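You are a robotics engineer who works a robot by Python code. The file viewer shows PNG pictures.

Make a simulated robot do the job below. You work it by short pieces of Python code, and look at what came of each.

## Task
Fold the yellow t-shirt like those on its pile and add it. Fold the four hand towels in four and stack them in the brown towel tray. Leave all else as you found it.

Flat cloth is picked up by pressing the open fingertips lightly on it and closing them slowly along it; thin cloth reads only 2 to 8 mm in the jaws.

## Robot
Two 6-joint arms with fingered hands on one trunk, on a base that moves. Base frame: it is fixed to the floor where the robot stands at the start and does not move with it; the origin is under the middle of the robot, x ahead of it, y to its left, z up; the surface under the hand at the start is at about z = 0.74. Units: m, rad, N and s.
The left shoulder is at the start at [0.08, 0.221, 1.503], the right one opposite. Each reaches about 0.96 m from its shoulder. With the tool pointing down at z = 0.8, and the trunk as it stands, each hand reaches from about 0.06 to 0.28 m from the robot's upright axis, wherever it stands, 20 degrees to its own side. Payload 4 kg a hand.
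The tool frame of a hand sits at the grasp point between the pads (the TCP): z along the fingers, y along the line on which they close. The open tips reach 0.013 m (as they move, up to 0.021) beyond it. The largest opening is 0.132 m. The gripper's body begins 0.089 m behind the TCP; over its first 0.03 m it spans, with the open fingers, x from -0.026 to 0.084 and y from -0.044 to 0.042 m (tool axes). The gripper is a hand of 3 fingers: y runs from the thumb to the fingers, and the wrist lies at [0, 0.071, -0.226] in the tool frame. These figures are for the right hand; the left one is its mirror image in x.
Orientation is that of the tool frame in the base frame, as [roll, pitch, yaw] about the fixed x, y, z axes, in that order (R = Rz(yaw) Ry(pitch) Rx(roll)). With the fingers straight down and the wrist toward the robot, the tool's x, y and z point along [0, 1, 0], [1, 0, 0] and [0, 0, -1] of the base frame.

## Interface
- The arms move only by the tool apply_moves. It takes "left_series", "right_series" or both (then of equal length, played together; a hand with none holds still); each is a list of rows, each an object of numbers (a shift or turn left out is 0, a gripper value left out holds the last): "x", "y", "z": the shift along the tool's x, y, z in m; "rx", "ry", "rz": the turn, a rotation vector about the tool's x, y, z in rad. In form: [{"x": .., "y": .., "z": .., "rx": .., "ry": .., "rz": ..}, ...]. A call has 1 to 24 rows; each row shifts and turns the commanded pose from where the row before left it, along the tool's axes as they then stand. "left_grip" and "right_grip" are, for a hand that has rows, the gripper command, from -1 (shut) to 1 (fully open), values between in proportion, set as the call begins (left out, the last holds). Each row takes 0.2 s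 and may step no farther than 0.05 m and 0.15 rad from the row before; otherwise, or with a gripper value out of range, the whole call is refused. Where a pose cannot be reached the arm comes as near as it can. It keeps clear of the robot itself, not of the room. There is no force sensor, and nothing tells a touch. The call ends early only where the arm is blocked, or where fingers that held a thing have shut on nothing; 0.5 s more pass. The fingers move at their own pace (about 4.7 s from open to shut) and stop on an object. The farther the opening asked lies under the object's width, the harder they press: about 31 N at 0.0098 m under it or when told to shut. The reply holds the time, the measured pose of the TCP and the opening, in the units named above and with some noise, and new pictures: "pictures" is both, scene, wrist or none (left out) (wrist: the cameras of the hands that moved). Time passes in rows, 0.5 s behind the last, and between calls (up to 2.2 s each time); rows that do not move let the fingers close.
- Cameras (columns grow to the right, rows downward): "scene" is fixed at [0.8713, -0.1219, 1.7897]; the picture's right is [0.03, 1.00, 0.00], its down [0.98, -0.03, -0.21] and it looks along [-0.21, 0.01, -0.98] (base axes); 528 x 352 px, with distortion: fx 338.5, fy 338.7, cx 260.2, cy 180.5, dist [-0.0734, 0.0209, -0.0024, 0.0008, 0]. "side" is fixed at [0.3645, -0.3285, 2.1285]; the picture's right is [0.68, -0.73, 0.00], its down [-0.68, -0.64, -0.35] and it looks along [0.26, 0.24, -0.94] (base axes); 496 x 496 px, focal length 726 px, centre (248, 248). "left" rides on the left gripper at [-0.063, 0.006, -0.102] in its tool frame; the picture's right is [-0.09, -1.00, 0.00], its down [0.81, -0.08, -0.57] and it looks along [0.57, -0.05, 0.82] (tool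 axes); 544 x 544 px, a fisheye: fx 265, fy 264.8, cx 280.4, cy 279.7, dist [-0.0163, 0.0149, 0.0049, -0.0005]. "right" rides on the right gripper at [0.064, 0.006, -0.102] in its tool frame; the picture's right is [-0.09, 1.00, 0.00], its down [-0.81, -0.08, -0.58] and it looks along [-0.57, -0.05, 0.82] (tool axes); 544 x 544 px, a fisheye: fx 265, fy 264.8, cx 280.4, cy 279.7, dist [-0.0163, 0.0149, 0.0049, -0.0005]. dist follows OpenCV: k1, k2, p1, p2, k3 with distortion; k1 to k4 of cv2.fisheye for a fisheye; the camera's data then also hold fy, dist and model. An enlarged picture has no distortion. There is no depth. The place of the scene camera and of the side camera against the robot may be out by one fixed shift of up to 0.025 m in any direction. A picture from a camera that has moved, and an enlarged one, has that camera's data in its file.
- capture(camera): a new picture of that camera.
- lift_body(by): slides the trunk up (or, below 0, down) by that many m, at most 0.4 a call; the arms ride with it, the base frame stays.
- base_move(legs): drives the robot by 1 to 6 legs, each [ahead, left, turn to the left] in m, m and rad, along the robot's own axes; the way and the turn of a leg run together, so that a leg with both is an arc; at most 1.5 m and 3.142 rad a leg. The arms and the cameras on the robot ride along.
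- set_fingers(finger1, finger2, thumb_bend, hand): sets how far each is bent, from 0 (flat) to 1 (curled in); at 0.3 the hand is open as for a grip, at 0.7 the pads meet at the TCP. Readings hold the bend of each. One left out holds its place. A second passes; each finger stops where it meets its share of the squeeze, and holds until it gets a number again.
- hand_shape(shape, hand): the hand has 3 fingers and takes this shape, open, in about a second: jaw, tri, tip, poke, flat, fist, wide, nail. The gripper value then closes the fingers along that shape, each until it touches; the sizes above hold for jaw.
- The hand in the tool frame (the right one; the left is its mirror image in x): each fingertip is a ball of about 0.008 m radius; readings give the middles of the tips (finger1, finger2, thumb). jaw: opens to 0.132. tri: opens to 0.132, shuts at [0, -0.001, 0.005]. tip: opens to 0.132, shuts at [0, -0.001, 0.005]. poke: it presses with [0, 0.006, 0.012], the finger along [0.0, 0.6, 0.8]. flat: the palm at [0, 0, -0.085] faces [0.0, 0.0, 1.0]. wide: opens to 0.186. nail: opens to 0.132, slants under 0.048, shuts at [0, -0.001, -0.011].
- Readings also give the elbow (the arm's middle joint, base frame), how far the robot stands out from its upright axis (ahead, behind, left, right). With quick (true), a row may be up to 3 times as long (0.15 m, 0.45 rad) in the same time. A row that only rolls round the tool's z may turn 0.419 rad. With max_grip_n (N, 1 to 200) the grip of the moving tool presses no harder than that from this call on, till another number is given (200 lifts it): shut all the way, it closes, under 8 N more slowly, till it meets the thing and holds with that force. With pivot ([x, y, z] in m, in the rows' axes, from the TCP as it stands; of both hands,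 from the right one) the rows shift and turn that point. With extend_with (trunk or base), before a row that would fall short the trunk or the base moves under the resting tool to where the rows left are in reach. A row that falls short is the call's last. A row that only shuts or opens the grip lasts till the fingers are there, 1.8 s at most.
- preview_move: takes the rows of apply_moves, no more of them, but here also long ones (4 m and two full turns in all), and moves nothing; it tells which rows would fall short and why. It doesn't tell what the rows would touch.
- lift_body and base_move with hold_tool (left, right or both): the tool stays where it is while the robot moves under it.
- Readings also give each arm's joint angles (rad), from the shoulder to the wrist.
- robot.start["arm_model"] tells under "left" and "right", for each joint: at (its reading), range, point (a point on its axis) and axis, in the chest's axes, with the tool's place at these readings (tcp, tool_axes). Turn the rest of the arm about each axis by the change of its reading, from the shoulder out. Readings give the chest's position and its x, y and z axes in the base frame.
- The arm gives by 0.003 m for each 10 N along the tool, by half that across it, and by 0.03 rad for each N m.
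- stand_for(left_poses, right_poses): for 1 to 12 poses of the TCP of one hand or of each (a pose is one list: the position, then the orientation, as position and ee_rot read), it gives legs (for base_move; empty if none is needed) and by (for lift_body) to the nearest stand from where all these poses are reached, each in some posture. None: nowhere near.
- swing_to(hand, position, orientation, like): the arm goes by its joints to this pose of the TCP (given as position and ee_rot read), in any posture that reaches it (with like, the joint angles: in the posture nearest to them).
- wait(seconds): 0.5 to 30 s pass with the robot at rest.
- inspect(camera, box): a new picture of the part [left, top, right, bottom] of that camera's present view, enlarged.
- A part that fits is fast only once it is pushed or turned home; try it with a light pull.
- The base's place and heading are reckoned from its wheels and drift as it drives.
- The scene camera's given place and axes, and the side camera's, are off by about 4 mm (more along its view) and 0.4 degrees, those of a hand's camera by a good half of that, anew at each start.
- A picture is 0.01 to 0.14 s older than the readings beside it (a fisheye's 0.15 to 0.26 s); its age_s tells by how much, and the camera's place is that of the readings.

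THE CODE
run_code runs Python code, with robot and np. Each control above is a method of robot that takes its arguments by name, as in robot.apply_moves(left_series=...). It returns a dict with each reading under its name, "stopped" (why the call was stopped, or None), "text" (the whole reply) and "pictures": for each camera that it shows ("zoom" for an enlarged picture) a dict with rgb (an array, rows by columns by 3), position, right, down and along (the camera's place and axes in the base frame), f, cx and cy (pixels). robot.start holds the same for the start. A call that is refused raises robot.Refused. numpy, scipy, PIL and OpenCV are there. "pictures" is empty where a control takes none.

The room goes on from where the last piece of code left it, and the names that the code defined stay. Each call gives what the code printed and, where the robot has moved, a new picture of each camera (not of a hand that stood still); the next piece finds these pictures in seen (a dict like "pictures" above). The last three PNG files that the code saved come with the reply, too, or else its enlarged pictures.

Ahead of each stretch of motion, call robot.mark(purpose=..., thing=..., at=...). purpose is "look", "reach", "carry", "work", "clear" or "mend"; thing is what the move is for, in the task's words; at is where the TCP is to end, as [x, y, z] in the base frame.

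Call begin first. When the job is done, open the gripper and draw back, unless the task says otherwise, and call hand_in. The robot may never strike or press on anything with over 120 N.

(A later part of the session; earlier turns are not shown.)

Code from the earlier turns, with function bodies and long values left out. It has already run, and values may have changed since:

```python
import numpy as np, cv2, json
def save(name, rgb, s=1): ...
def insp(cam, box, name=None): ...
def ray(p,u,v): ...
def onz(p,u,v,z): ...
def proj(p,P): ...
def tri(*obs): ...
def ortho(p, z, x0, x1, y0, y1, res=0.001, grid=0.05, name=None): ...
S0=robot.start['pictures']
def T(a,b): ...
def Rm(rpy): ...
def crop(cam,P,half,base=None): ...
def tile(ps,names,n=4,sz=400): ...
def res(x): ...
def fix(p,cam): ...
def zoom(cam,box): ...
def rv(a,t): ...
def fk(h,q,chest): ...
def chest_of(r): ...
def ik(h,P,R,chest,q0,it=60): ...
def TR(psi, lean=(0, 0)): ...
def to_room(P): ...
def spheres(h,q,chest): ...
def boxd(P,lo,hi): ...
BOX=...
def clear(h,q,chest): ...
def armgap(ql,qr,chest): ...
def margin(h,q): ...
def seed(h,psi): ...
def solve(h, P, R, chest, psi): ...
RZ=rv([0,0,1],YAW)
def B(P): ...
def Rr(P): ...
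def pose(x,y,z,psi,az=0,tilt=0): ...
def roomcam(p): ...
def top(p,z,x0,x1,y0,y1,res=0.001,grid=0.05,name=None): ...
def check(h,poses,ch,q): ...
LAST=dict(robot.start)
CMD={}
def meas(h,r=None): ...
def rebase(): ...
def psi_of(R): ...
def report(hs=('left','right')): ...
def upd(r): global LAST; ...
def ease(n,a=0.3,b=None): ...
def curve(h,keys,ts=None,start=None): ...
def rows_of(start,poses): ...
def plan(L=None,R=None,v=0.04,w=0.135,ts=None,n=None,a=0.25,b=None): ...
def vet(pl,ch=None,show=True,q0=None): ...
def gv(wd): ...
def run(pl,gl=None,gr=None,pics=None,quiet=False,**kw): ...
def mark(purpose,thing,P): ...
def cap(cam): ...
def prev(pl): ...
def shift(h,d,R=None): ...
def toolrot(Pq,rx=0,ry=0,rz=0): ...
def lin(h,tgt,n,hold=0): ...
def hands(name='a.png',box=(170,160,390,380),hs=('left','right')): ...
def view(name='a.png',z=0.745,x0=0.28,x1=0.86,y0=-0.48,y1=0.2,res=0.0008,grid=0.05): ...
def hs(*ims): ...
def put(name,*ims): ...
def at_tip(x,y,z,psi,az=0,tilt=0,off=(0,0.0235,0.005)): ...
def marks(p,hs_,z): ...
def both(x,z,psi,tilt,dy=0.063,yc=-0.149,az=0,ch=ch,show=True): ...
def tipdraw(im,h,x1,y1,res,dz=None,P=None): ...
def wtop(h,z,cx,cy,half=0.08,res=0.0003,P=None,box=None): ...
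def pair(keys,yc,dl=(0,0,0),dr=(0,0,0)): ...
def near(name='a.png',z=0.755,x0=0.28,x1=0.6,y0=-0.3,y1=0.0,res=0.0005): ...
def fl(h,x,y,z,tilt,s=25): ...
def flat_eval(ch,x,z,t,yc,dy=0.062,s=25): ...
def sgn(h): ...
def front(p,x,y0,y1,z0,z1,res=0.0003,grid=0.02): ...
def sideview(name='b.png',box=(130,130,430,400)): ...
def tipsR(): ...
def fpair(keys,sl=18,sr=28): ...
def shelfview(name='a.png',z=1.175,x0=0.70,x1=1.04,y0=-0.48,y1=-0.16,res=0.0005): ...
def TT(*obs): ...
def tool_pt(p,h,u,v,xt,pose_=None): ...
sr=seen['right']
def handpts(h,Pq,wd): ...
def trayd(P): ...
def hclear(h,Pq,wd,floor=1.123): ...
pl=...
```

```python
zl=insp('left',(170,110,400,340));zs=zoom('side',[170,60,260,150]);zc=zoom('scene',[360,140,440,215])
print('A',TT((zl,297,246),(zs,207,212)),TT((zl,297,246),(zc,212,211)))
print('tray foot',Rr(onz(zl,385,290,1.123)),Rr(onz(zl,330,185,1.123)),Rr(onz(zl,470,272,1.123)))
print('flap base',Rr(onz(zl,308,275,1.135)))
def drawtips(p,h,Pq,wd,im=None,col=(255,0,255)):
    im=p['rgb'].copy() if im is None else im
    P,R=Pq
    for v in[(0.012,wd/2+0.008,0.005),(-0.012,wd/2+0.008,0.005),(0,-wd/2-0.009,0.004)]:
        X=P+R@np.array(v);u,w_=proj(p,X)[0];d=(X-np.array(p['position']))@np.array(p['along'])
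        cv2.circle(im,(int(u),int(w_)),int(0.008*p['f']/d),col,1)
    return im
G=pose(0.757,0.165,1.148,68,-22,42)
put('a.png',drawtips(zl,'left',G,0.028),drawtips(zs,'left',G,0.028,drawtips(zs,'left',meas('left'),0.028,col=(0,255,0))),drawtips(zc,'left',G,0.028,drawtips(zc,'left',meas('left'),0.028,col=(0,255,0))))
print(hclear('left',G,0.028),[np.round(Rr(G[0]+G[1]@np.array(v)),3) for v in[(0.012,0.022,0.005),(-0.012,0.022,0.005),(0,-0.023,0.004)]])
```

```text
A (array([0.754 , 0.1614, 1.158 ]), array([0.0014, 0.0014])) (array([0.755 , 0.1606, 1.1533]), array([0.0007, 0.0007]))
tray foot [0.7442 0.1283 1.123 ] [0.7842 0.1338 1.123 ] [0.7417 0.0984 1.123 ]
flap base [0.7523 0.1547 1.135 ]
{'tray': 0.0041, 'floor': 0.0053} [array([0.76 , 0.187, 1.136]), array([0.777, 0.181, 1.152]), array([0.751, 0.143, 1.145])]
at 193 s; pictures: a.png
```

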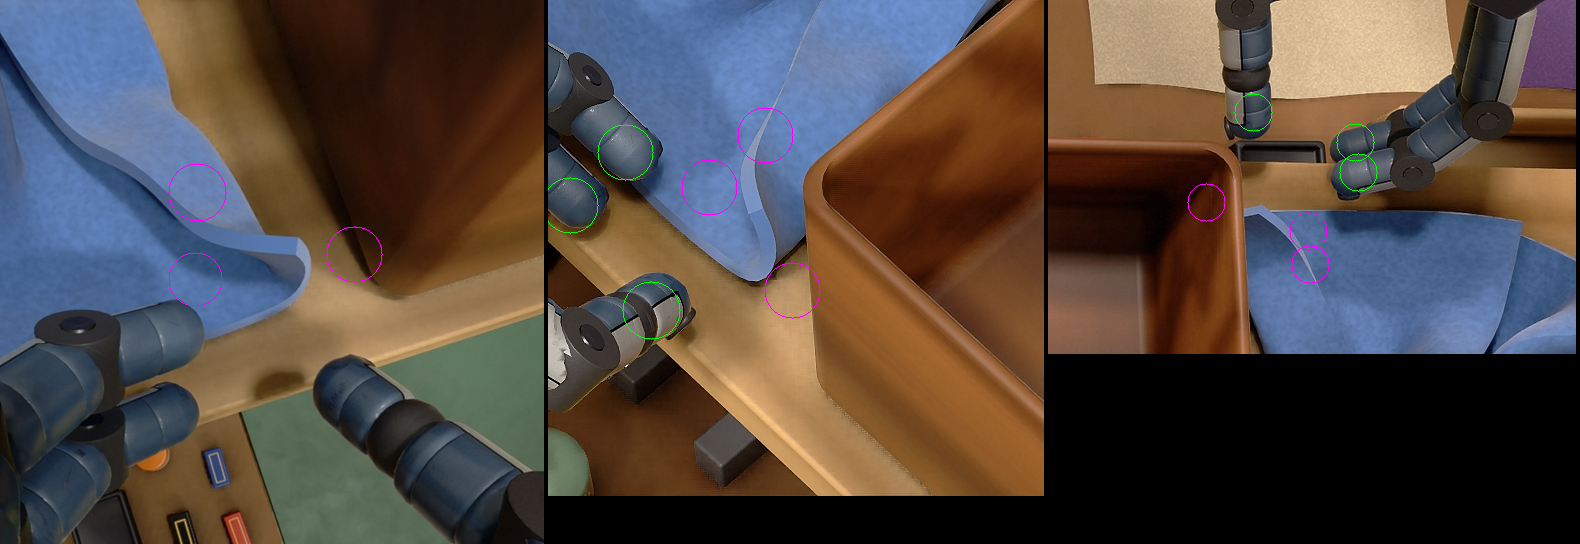

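```python
G=pose(0.764,0.1675,1.1465,70,-20,37)
print(hclear('left',G,0.028))
pl=plan(L=[pose(0.743,0.170,1.149,69,-21,39),G],v=0.009,b=0.5);vet(pl);run(pl,pics='wrist')
put('a.png',insp('left',(170,130,400,360))['rgb'],zoom('side',[170,60,260,150])['rgb'])
```

```text
{'tray': 0.0017, 'floor': 0.0043}
left N 9 maxerr 0.000@3 margin 0.12@0 clear 0.013 trayF @8 q [ 0.35  0.62  1.17  0.94 -1.8   0.8 ]
armgap 0.312@8
left [0.7631 0.1674 1.1471] psi 70 err mm [-0.9 -0.1  0.6] rot [ 0.001 -0.008 -0.002] w 0.0283 [0.62, 0.61, 0.61] tipz [1.1506 1.1353 1.1445]
t 195.1 chest [0.0436, -0.179, 1.5728] stopped None
at 195 s; pictures: scene, left, side, a.png
```

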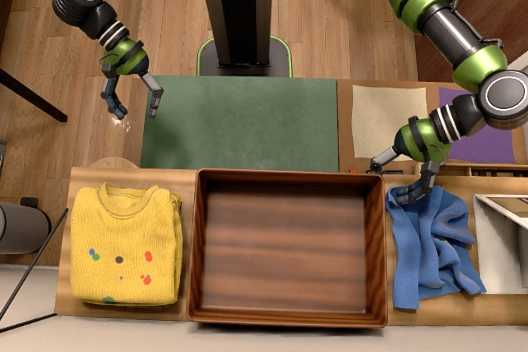

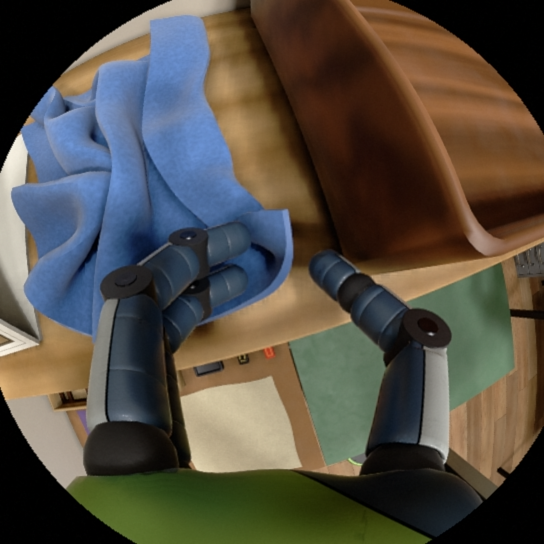

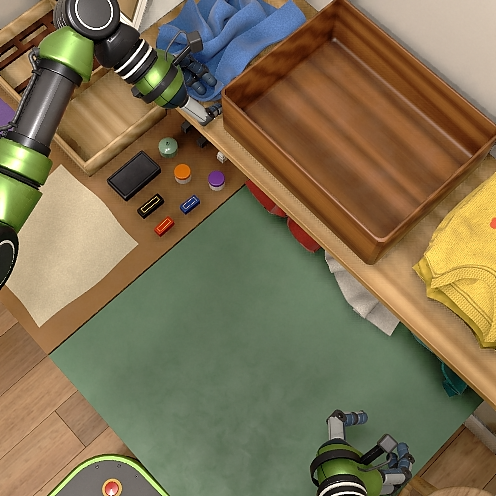

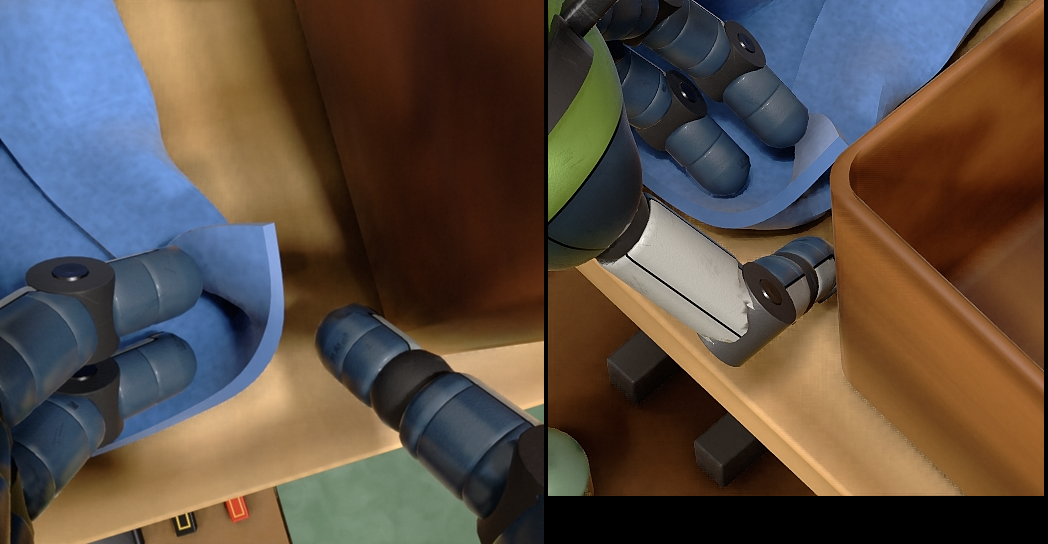

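```python
G=pose(0.770,0.171,1.147,73,-19,37)
pl={'left':curve('left',[G])(np.array([0.1,0.3,0.55,0.8,1,1,1]))}
run(pl,gl=0)
put('a.png',insp('left',(170,130,400,360))['rgb'],zoom('side',[170,60,260,150])['rgb'])
```

```text
left [0.7693 0.1713 1.1477] psi 72 err mm [-0.7  0.3  0.7] rot [ 0.003 -0.005 -0.002] w 0.0 [0.71, 0.7, 0.7] tipz [1.1495 1.1352 1.1438]
t 197.1 chest [0.0438, -0.1792, 1.5728] stopped None
at 198 s; pictures: scene, left, side, a.png
```

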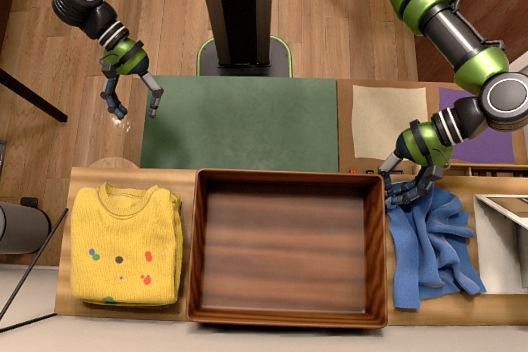

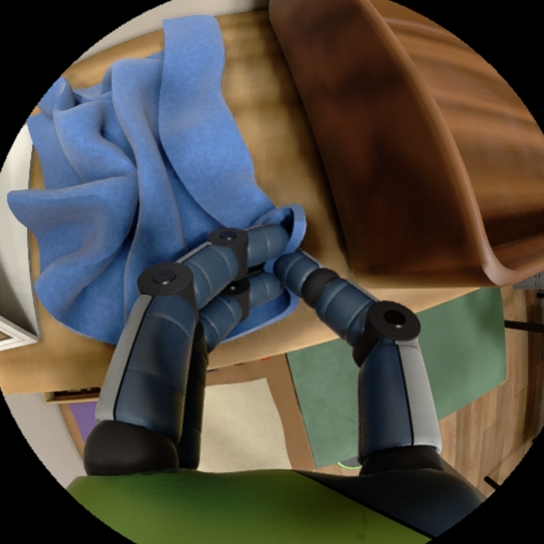

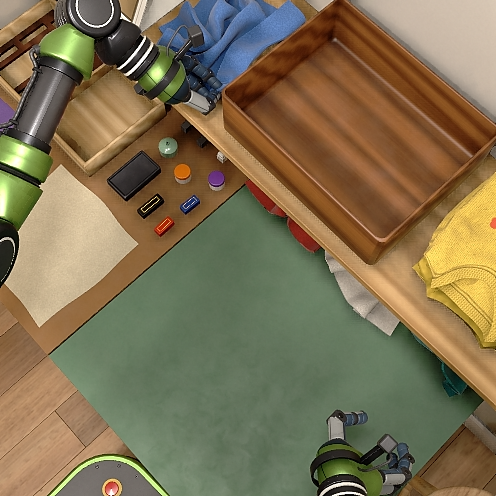

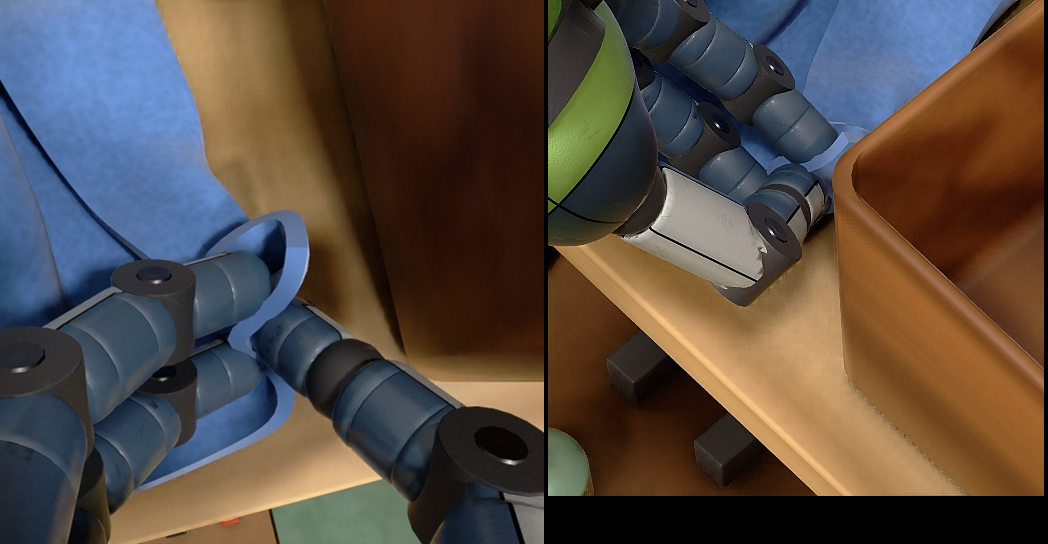

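```python
mark('carry','blue hand towel',pose(0.56,-0.03,1.17,90,0,55))
pl=plan(L=[pose(0.765,0.19,1.22,78,-12,48),pose(0.73,0.20,1.33,88,0,68),pose(0.64,0.14,1.33,90,0,75),pose(0.575,0.03,1.24,90,0,66),pose(0.56,-0.03,1.17,90,0,58)],v=0.035)
vet(pl);prev(pl);run(pl)
```

```text
left N 27 maxerr 0.000@24 margin 0.22@18 clear 0.013 trayF @0 q [-0.08 -0.32  2.25  0.79 -1.07  1.14]
armgap 0.247@26
every row is in reach
left fingertips at the last pose, as now bent (base frame): [[0.567, -0.053, 1.177], [0.556, -0.054, 1.156], [0.56, -0.063, 1.168]]
left [ 0.5584 -0.0305  1.1697] psi 90 err mm [-1.6 -0.5 -0.3] rot [-0.    -0.002 -0.004] w 0.0 [0.71, 0.72, 0.7] tipz [1.1772 1.1563 1.1682]
t 204.4 chest [0.0419, -0.1801, 1.5728] stopped None
at 205 s; pictures: scene, left, side
```

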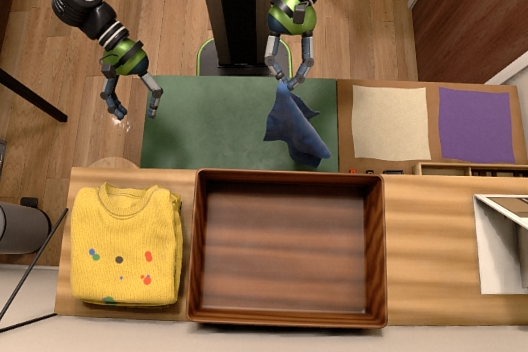

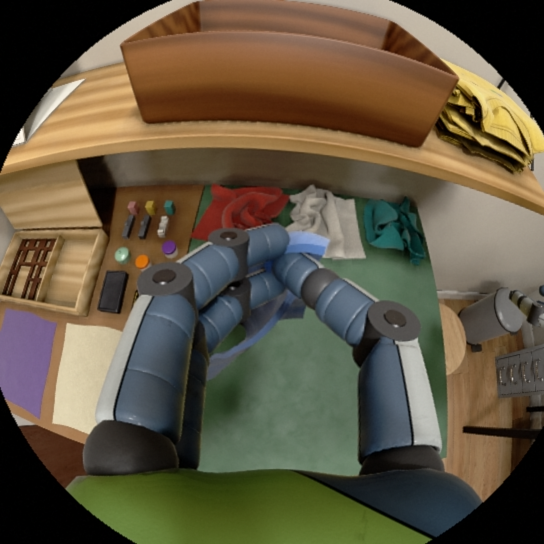

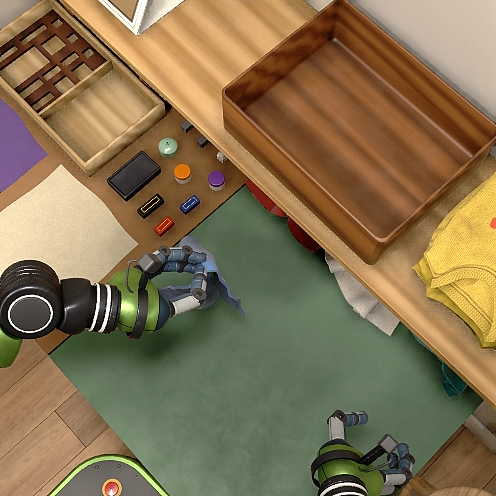

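```python
zc=zoom('scene',[240,70,350,175]);zs=zoom('side',[150,225,260,335]);cr=cap('right')
put('a.png',cv2.resize(zc['rgb'],None,fx=1.5,fy=1.5,interpolation=cv2.INTER_CUBIC),zs['rgb'],cr['rgb'])
```

```text
at 208 s; pictures: a.png
```

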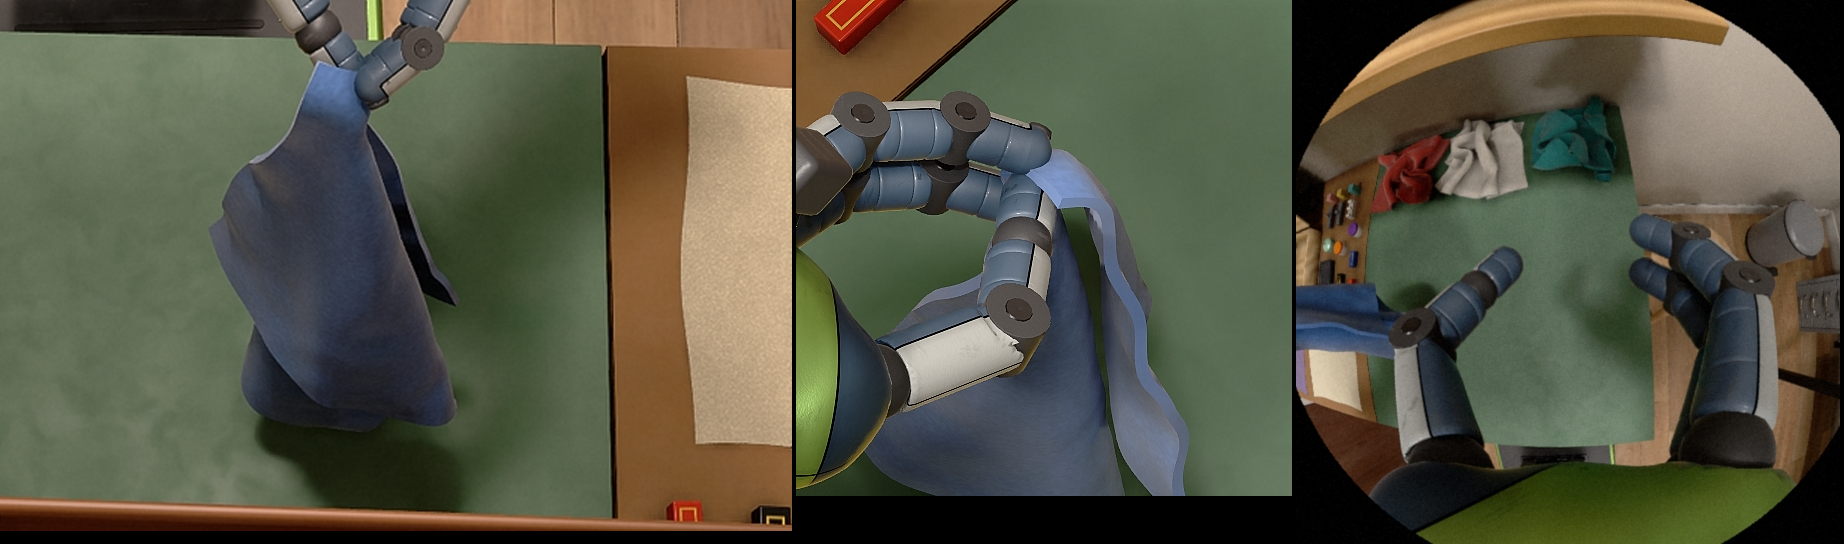

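```python
zc=zoom('scene',[240,70,350,175]);zs=zoom('side',[140,235,270,365]);zr=insp('right',(0,250,160,400));zl=insp('left',(150,200,400,450))
put('a.png',cv2.resize(zc['rgb'],None,fx=1.5,fy=1.5,interpolation=cv2.INTER_CUBIC),zs['rgb'])
put('b.png',zr['rgb'],zl['rgb'])
```

```text
at 211 s; pictures: a.png, b.png
```

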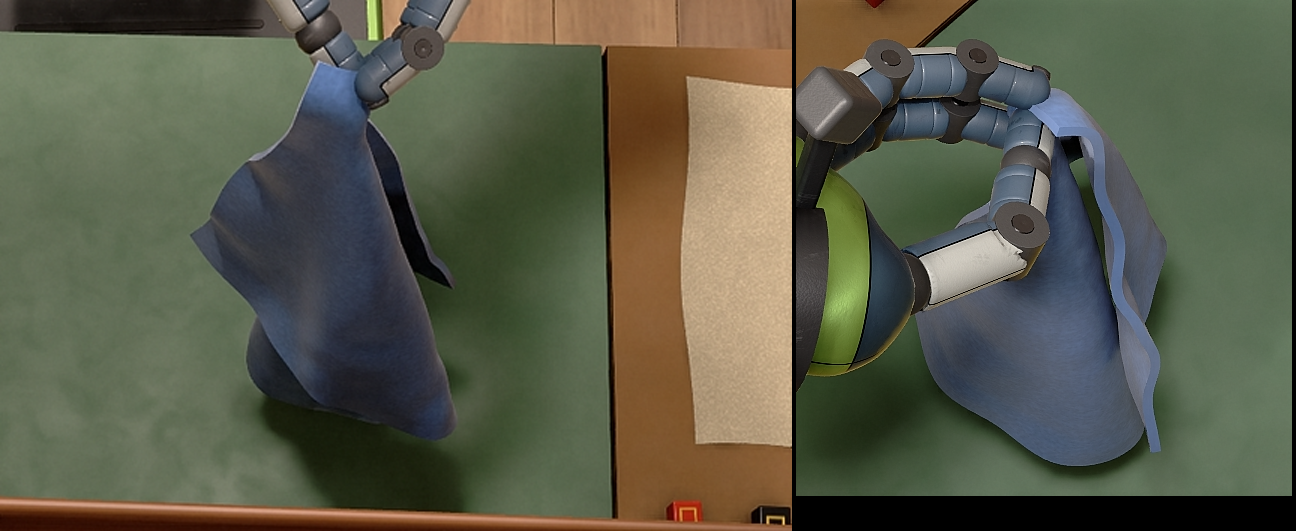

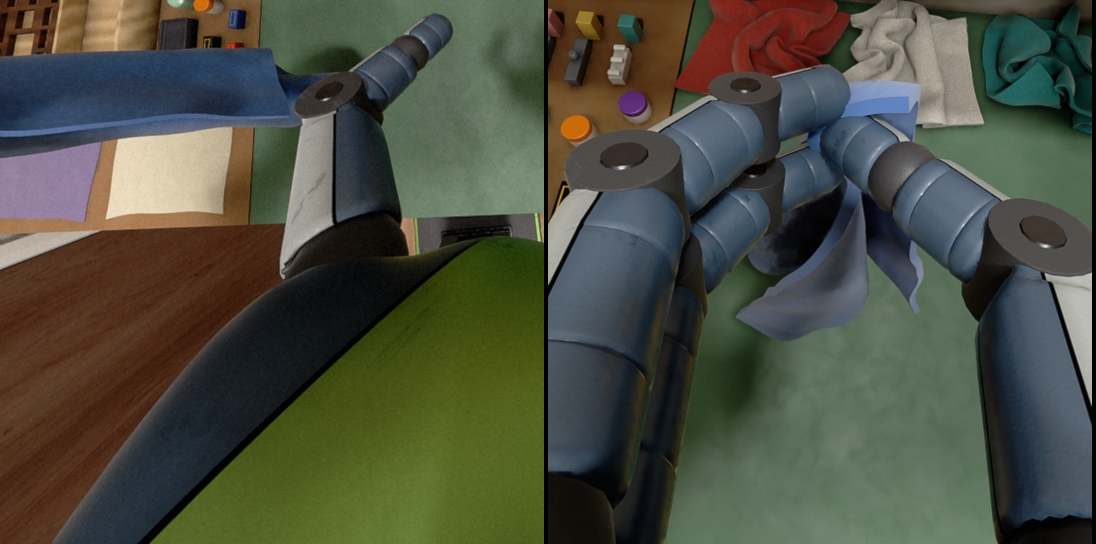

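```python
print('B',TT((zc,191/1.5,235/1.5),(zs,359,451),(zl,369,312)))
print('C',TT((zc,452/1.5,288/1.5),(zl,190,317)))
print('A',TT((zc,317/1.5,63/1.5),(zs,283,132),(zl,367,103)))
```

```text
B (array([ 0.5388, -0.109 ,  0.9447]), array([0.0065, 0.0076, 0.0044]))
C (array([0.5299, 0.0367, 0.8574]), array([0.0086, 0.0086]))
A (array([ 0.5676, -0.0516,  1.1813]), array([0.0022, 0.0041, 0.0025]))
at 211 s; pictures: none, as the robot has not moved
```

```python
def hz(h,x,y,z,az,tilt,roll=0):
    # fingers point toward azimuth az, tilt from straight down; at roll 0 the closing axis is level (camera up)
    P,R=pose(x,y,z,az+(90 if h=='left' else -90),az,tilt)
    return (P,R@rv([0,0,1],np.radians(roll)))
pl=plan(L=[hz('left',0.61,-0.03,1.14,0,60)],R=[hz('right',0.55,-0.28,0.97,40,65)],v=0.025)
q=vet(pl)
ch=(np.array([0.044,-0.18,1.37]),np.eye(3))
q=vet({h:[pl[h][-1]] for h in pl},ch,q0=q)
q2=vet({'left':[pl['left'][-1]],'right':[hz('right',0.595,-0.10,0.92,55,92)]},ch,q0=q)
def inw(h,x,y,z,fw,inl):
    # psi=+-90 hand, leaned inward by inl about x, then forward by fw about y
    s=sgn(h);R=rv([0,1,0],-np.radians(fw))@rv([1,0,0],-s*np.radians(inl))@TR(s*90)
    return (B([x,y,z]),RZ@R)
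for x,z,fw,inl in[(0.63,1.08,70,30),(0.55,0.98,65,30),(0.47,0.90,55,30),(0.55,0.83,25,33),(0.61,0.775,0,38)]:
    print(x,z);q2=vet({'left':[inw('left',x,-0.04,z,fw,inl)],'right':[inw('right',x,-0.27,z,fw,inl)]},ch,q0=q2)
```

```text
left N 8 maxerr 0.000@5 margin 0.33@0 clear 0.147 shelf @7 q [-0.07 -0.21  2.05  0.85 -0.99  1.02]
right N 8 maxerr 0.000@2 margin 0.43@7 clear 0.151 shelf @0 q [ 0.29 -0.12  1.41  1.22 -1.58 -0.01]
armgap 0.248@0
left N 1 maxerr 0.000@0 margin 0.13@0 clear 0.148 shelf @0 q [-0.08  0.07  2.44  0.68 -1.48  1.51]
right N 1 maxerr 0.000@0 margin 0.23@0 clear 0.200 shelf @0 q [ 0.29 -0.18  2.06  1.29 -1.77  0.56]
armgap 0.257@0
left N 1 maxerr 0.000@0 margin 0.13@0 clear 0.148 shelf @0 q [-0.08  0.07  2.44  0.68 -1.48  1.51]
right N 1 maxerr 0.000@0 margin 0.52@0 clear 0.101 table @0 q [-0.13  0.05  1.38  1.61 -1.49 -0.17]
armgap 0.195@0
0.63 1.08
left N 1 maxerr 0.000@0 margin 0.46@0 clear 0.106 shelf @0 q [ 0.18  0.05  2.04  1.42 -1.55  0.86]
right N 1 maxerr 0.000@0 margin 0.45@0 clear 0.106 shelf @0 q [ 0.2  -0.02  2.12  1.38 -1.48  0.88]
armgap 0.211@0
0.55 0.98
left N 1 maxerr 0.000@0 margin 0.42@0 clear 0.209 shelf @0 q [ 0.24 -0.21  2.04  1.42 -1.58  0.68]
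right N 1 maxerr 0.000@0 margin 0.46@0 clear 0.209 shelf @0 q [ 0.24 -0.29  2.11  1.4  -1.48  0.68]
armgap 0.211@0
0.47 0.9
left N 1 maxerr 0.000@0 margin 0.34@0 clear 0.154 table @0 q [ 0.32 -0.39  2.02  1.38 -1.66  0.63]
right N 1 maxerr 0.000@0 margin 0.47@0 clear 0.154 table @0 q [ 0.3  -0.47  2.07  1.37 -1.54  0.62]
armgap 0.211@0
0.55 0.83
left N 1 maxerr 0.000@0 margin 0.31@0 clear 0.094 table @0 q [ 0.2  -0.    1.6   1.3  -1.7   1.11]
right N 1 maxerr 0.000@0 margin 0.39@0 clear 0.094 table @0 q [ 0.22 -0.08  1.68  1.3  -1.62  1.14]
armgap 0.217@0
0.61 0.775
left N 1 maxerr 0.000@0 margin 0.30@0 clear 0.038 table @0 q [ 0.16  0.42  0.86  1.31 -1.71  1.24]
right N 1 maxerr 0.000@0 margin 0.34@0 clear 0.038 table @0 q [ 0.2   0.31  1.02  1.33 -1.67  1.31]
armgap 0.228@0
at 211 s; pictures: none, as the robot has not moved
```

```python
mark('reach','blue hand towel',hz('right',0.595,-0.10,0.92,55,92))
pl=plan(L=[hz('left',0.61,-0.03,1.14,0,60)],R=[hz('right',0.545,-0.215,0.935,50,82)],v=0.025)
vet(pl);run(pl,quiet=True)
r=upd(robot.lift_body(by=-0.2,hold_tool='both'));report();rebase()
zc=zoom('scene',[230,80,350,180]);zs=zoom('side',[170,210,320,360]);zr=insp('right',(100,50,450,400))
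put('a.png',cv2.resize(zc['rgb'],None,fx=1.3,fy=1.3,interpolation=cv2.INTER_CUBIC),zs['rgb'],zr['rgb'])
```

```text
left N 12 maxerr 0.000@0 margin 0.33@0 clear 0.147 shelf @11 q [-0.07 -0.21  2.05  0.85 -0.99  1.02]
right N 12 maxerr 0.000@0 margin 0.40@11 clear 0.150 shelf @0 q [ 0.17  0.09  0.83  1.41 -1.6  -0.57]
armgap 0.242@4
left [ 0.6087 -0.0306  1.1406] psi 90 err mm [-1.3 -0.6  0.6] rot [ 0.002 -0.002 -0.004] w 0.0 [0.71, 0.72, 0.7] tipz [1.1485 1.1271 1.1392]
right [ 0.5442 -0.2161  0.9355] psi -40 err mm [-0.8 -1.1  0.5] rot [-0.001 -0.001 -0.   ] w 0.0503 [0.55, 0.55, 0.55] tipz [0.9474 0.9234 0.9352]
t 218.3 chest [0.0423, -0.1801, 1.3732] stopped None
at 218 s; pictures: scene, right, left, side, a.png
```

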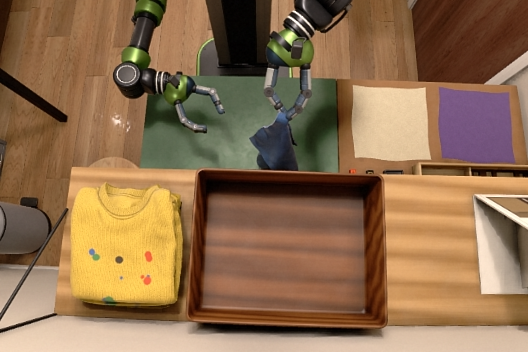

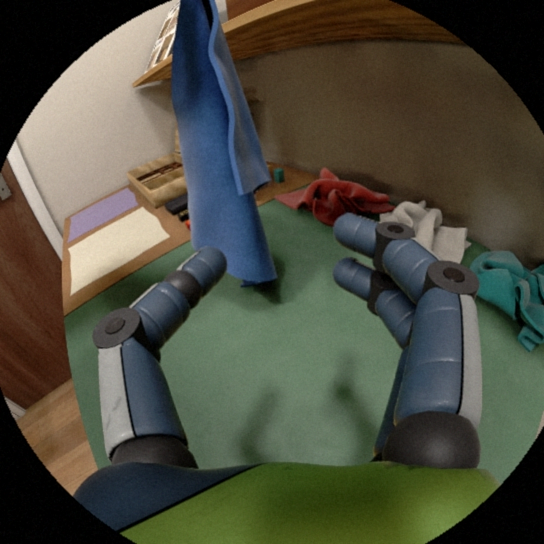

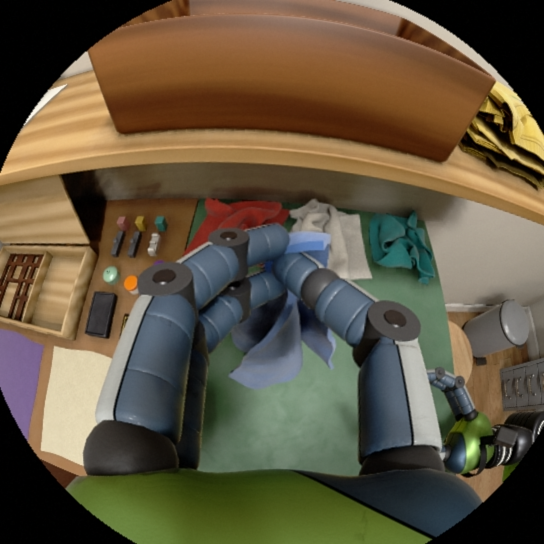

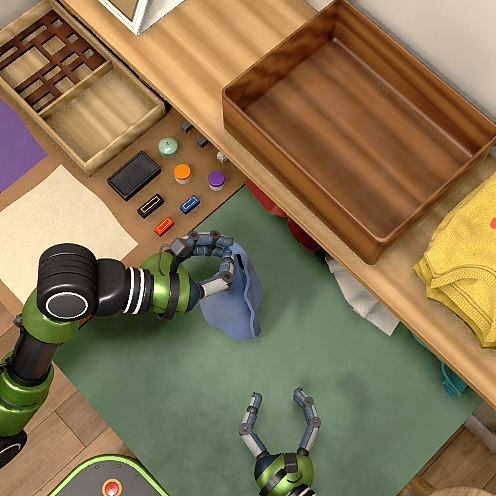

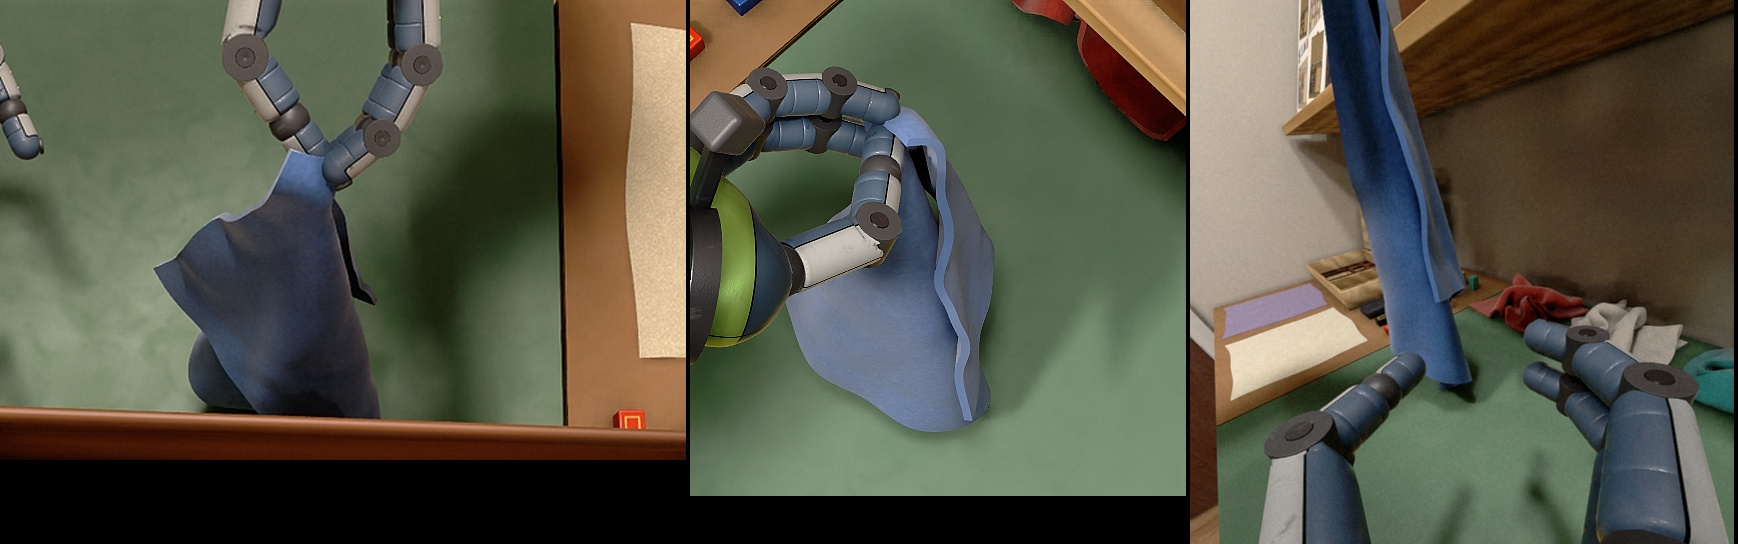

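```python
print('B',TT((zc,154/1.3,268/1.3),(zs,279,421),(zr,247,303)))
def epi(p1,u,v,p2,im,d0,d1,col=(255,0,255)):
    o,d=ray(p1,u,v);uv=proj(p2,[o+d*t for t in np.linspace(d0,d1,30)])
    cv2.polylines(im,[uv.astype(np.int32)],False,col,1);return im
a=zs['rgb'].copy();b=zc['rgb'].copy()
epi(zr,273,292,zs,a,0.15,0.4);epi(zr,273,292,zc,b,0.15,0.4)
epi(zr,228,225,zs,a,0.15,0.4,(0,255,0));epi(zr,228,225,zc,b,0.15,0.4,(0,255,0))
put('a.png',a,b)
print(TT((zr,273,292),(zs,292,330)),TT((zr,228,225),(zs,272,345)))
```

```text
B (array([ 0.5894, -0.1149,  0.9237]), array([0.0018, 0.0005, 0.002 ]))
(array([ 0.6335, -0.0845,  0.91  ]), array([0.0036, 0.0036])) (array([ 0.6011, -0.0927,  0.9784]), array([0.0036, 0.0036]))
at 218 s; pictures: a.png
```

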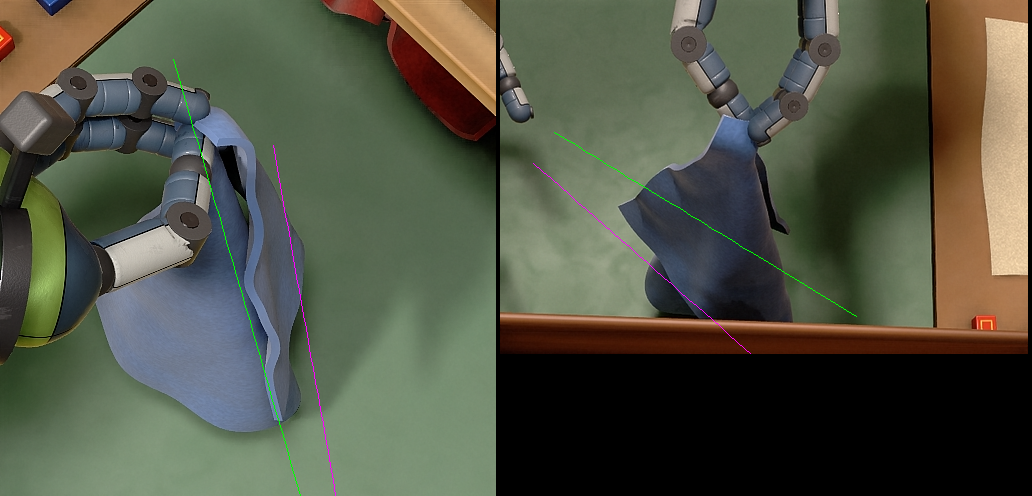

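```python
G=hz('right',0.602,-0.101,0.937,50,100)
pl=plan(R=[hz('right',0.565,-0.147,0.93,50,96),G],v=0.02,b=0.5);vet(pl);run(pl,gr=0.04,pics='wrist')
put('a.png',insp('right',(170,130,400,360))['rgb'],zoom('side',[200,270,310,380])['rgb'])
```

```text
right N 11 maxerr 0.000@8 margin 0.32@0 clear 0.087 table @10 q [-0.15  0.05  1.33  1.74 -1.41 -0.33]
armgap 0.197@10
right [ 0.6021 -0.1006  0.9365] psi -40 err mm [ 0.1  0.4 -0.5] rot [-0.001  0.001 -0.003] w 0.0402 [0.58, 0.58, 0.58] tipz [0.9488 0.9254 0.9373]
t 220.8 chest [0.0428, -0.1798, 1.3731] stopped None
at 221 s; pictures: scene, right, side, a.png
```

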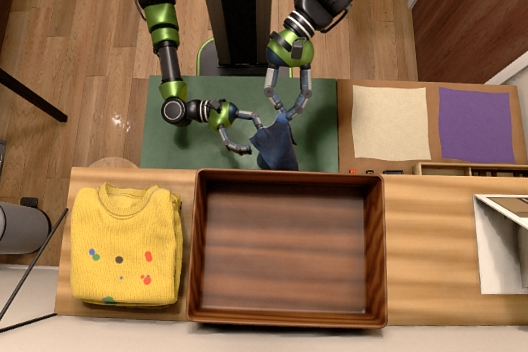

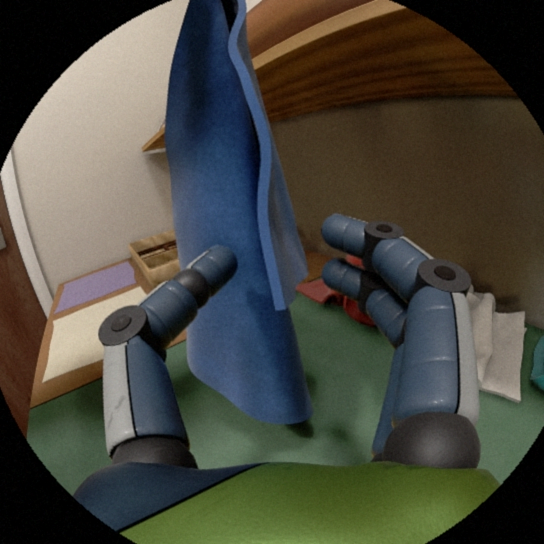

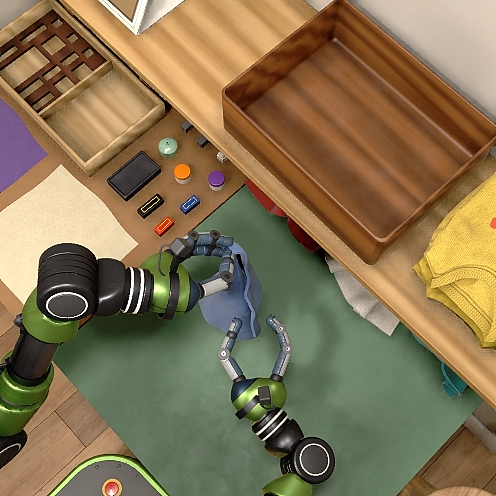

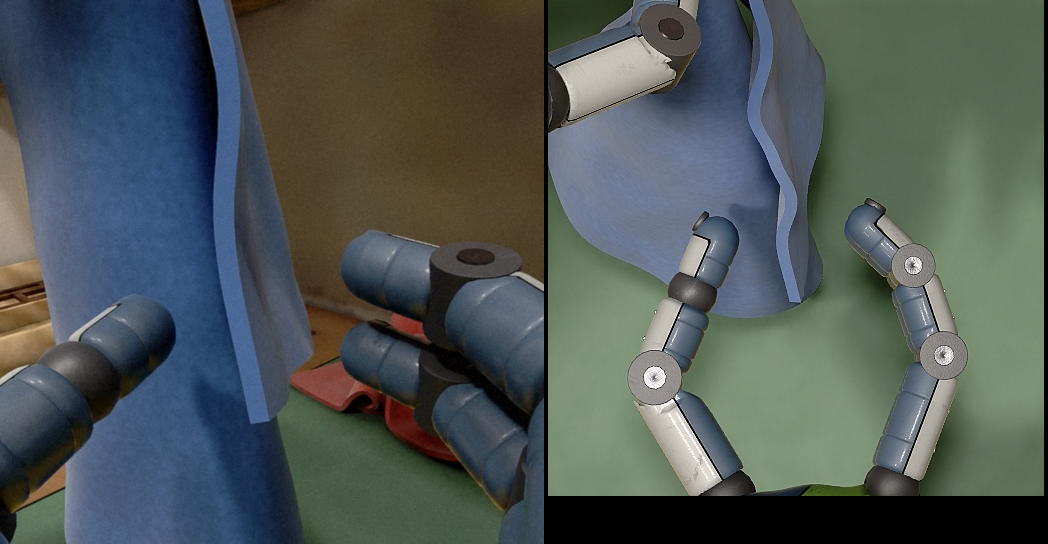

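```python
run({'right':[CMD['right']]},gr=0)
mark('work','blue hand towel',pose(0.61,-0.26,1.09,-60))
pl=plan(L=[inw('left',0.61,-0.038,1.11,64,15),inw('left',0.61,-0.045,1.09,68,32)],R=[hz('right',0.605,-0.2,0.99,48,80),pose(0.61,-0.255,1.09,-55,45,55)],v=0.025)
vet(pl)
d=[np.linalg.norm(a[0]-b[0]) for a,b in zip(pl['left'],pl['right'])];print(np.round(d,3))
```

```text
right [ 0.6023 -0.1008  0.9368] psi -40 err mm [ 0.3  0.2 -0.2] rot [-0.001  0.001 -0.003] w 0.0 [0.71, 0.71, 0.7] tipz [0.9498 0.9267 0.9371]
t 223.5 chest [0.0427, -0.1799, 1.3731] stopped None
left N 15 maxerr 0.000@13 margin 0.14@0 clear 0.124 shelf @14 q [ 0.19  0.04  2.09  1.44 -1.59  0.92]
right N 15 maxerr 0.000@0 margin 0.15@14 clear 0.091 table @0 q [ 0.17  0.18  2.1   1.35 -1.86  1.21]
armgap 0.189@7
[0.215 0.212 0.209 0.206 0.205 0.204 0.203 0.203 0.204 0.205 0.207 0.209
 0.21  0.21  0.21 ]
at 224 s; pictures: scene, right, side
```

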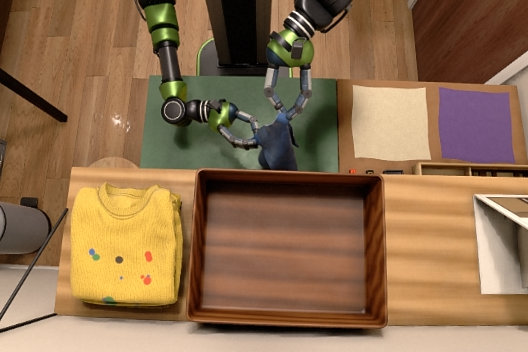

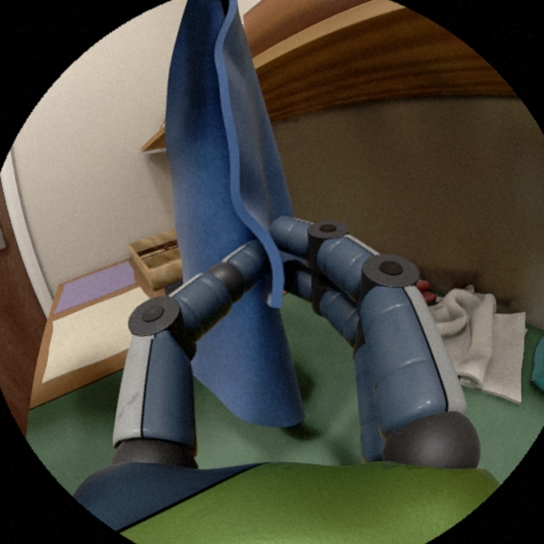

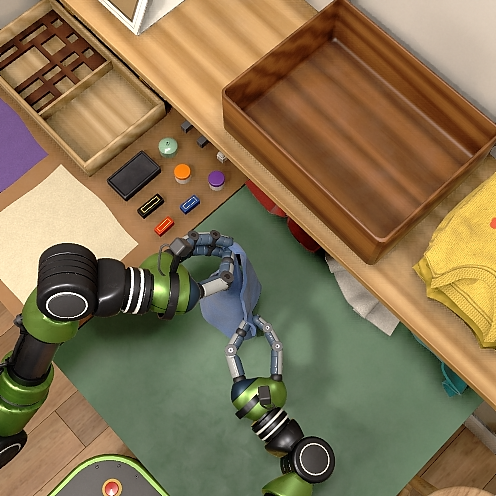

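```python
r=run(pl)
report()
```

```text
left [ 0.6103 -0.0448  1.0894] psi 60 err mm [ 0.3  0.2 -0.6] rot [ 0.002 -0.001  0.008] w 0.0 [0.71, 0.72, 0.7] tipz [1.0983 1.0755 1.0897]
right [ 0.6099 -0.2545  1.0901] psi -51 err mm [-0.1  0.5  0.1] rot [ 0.001 -0.004  0.004] w 0.0 [0.71, 0.72, 0.7] tipz [1.096  1.0766 1.0892]
t 228.2 chest [0.043, -0.1801, 1.3731] stopped None
left [ 0.6103 -0.0448  1.0894] psi 60 err mm [ 0.3  0.2 -0.6] rot [ 0.002 -0.001  0.008] w 0.0 [0.71, 0.72, 0.7] tipz [1.0983 1.0755 1.0897]
right [ 0.6099 -0.2545  1.0901] psi -51 err mm [-0.1  0.5  0.1] rot [ 0.001 -0.004  0.004] w 0.0 [0.71, 0.72, 0.7] tipz [1.096  1.0766 1.0892]
t 228.2 chest [0.043, -0.1801, 1.3731] stopped None
at 228 s; pictures: scene, right, left, side
```

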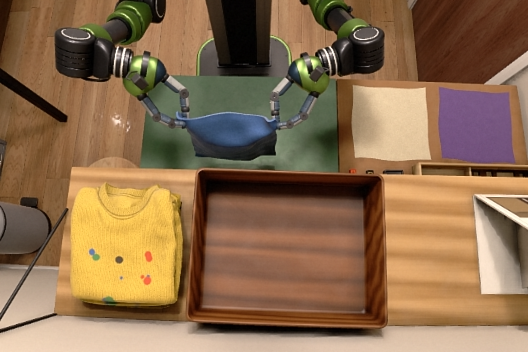

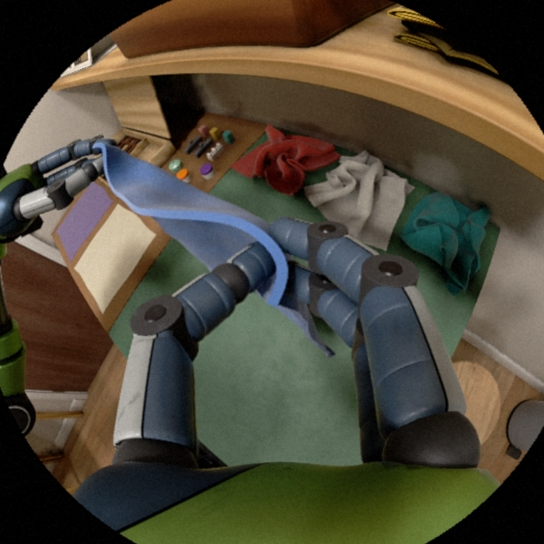

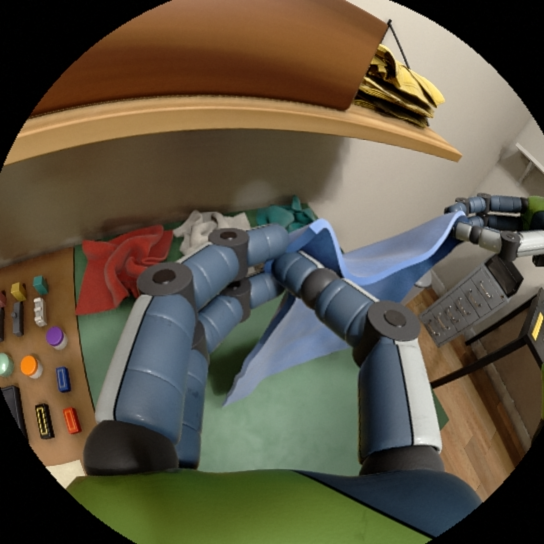

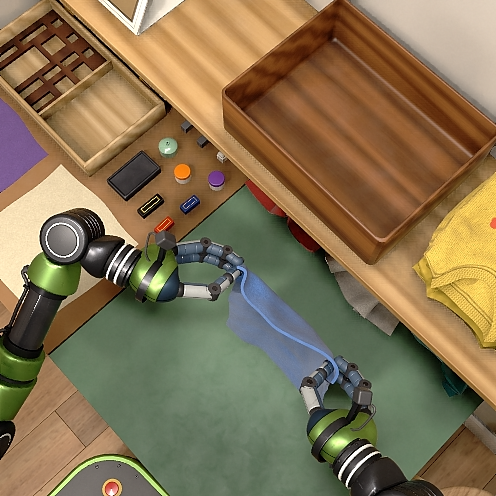

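```python
z1=zoom('scene',[160,80,310,190]); z2=zoom('side',[200,240,380,420])
put('a.png',z1['rgb'],z2['rgb'])
```

```text
at 230 s; pictures: a.png
```

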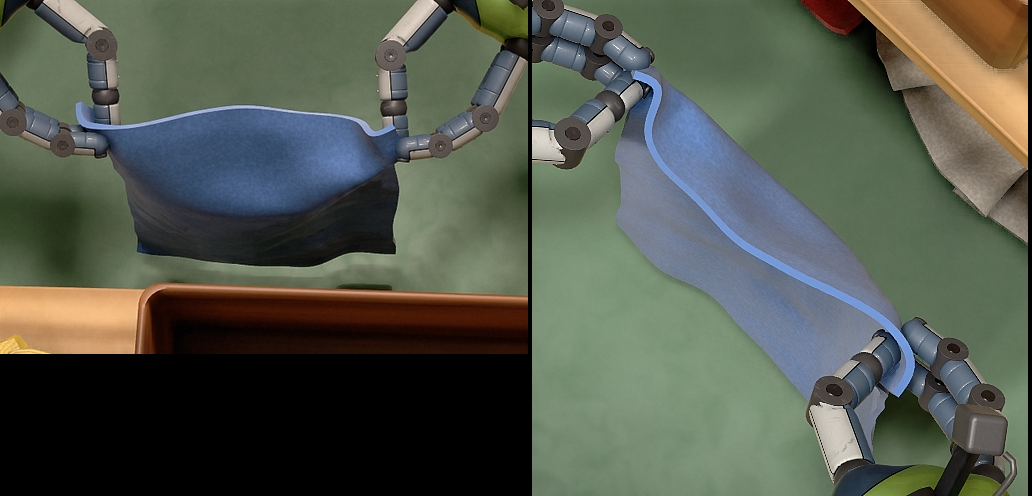

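```python
print(z1['rgb'].shape,z2['rgb'].shape)
print('BL',TT((z1,395,253),(z2,85,229)))
print('BR',TT((z1,137,252),(z2,334,456)))
print('corner B',TT((z1,79,103),(z2,366,396)))
print('corner A',TT((z1,392,127),(z2,102,73)))
pr=cap('right');pL=cap('left')
print('BR2',TT((z1,137,252),(pr,332,356)))
print('BL2',TT((z1,395,253),(pL,224,405)))
hands('a.png',(150,150,420,420))
print(BOX)
```

```text
(354, 528, 3) (496, 496, 3)
BL (array([ 0.6026, -0.0384,  0.7717]), array([0.0003, 0.0003]))
BR (array([ 0.6134, -0.2726,  0.8056]), array([0.0074, 0.0074]))
corner B (array([ 0.5937, -0.2665,  1.0944]), array([0.0003, 0.0003]))
corner A (array([ 0.6126, -0.055 ,  1.1135]), array([0.0017, 0.0017]))
BR2 (array([ 0.5994, -0.285 ,  0.7556]), array([0.0057, 0.0057]))
BL2 (array([ 0.5946, -0.0404,  0.7496]), array([0.0037, 0.0037]))
{'shelf': ([0.725, -0.455, 1.1], [1.02, 0.9, 1.123]), 'wall': ([1.01, -2, 0], [1.3, 2, 3]), 'table': ([0.312, -0.47, 0.68], [1.02, 0.85, 0.743]), 'trayF': ([0.74, -0.19, 1.12], [0.752, 0.131, 1.224]), 'trayB': ([0.984, -0.19, 1.12], [0.996, 0.131, 1.224]), 'trayL': ([0.74, 0.119, 1.12], [0.996, 0.131, 1.224]), 'trayR': ([0.74, -0.19, 1.12], [0.996, -0.178, 1.224]), 'lantern': ([0.76, 0.335, 1.12], [0.97, 0.6, 1.42]), 'stay': ([0.8, -0.47, 1.12], [1.02, -0.452, 1.16]), 'stay2': ([0.86, -0.47, 1.12], [1.02, -0.452, 1.22]), 'stay3': ([0.93, -0.47, 1.12], [1.02, -0.452, 1.3]), 'pile': ([0.765, -0.412, 1.12], [0.985, -0.232, 1.163])}
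at 230 s; pictures: a.png
```

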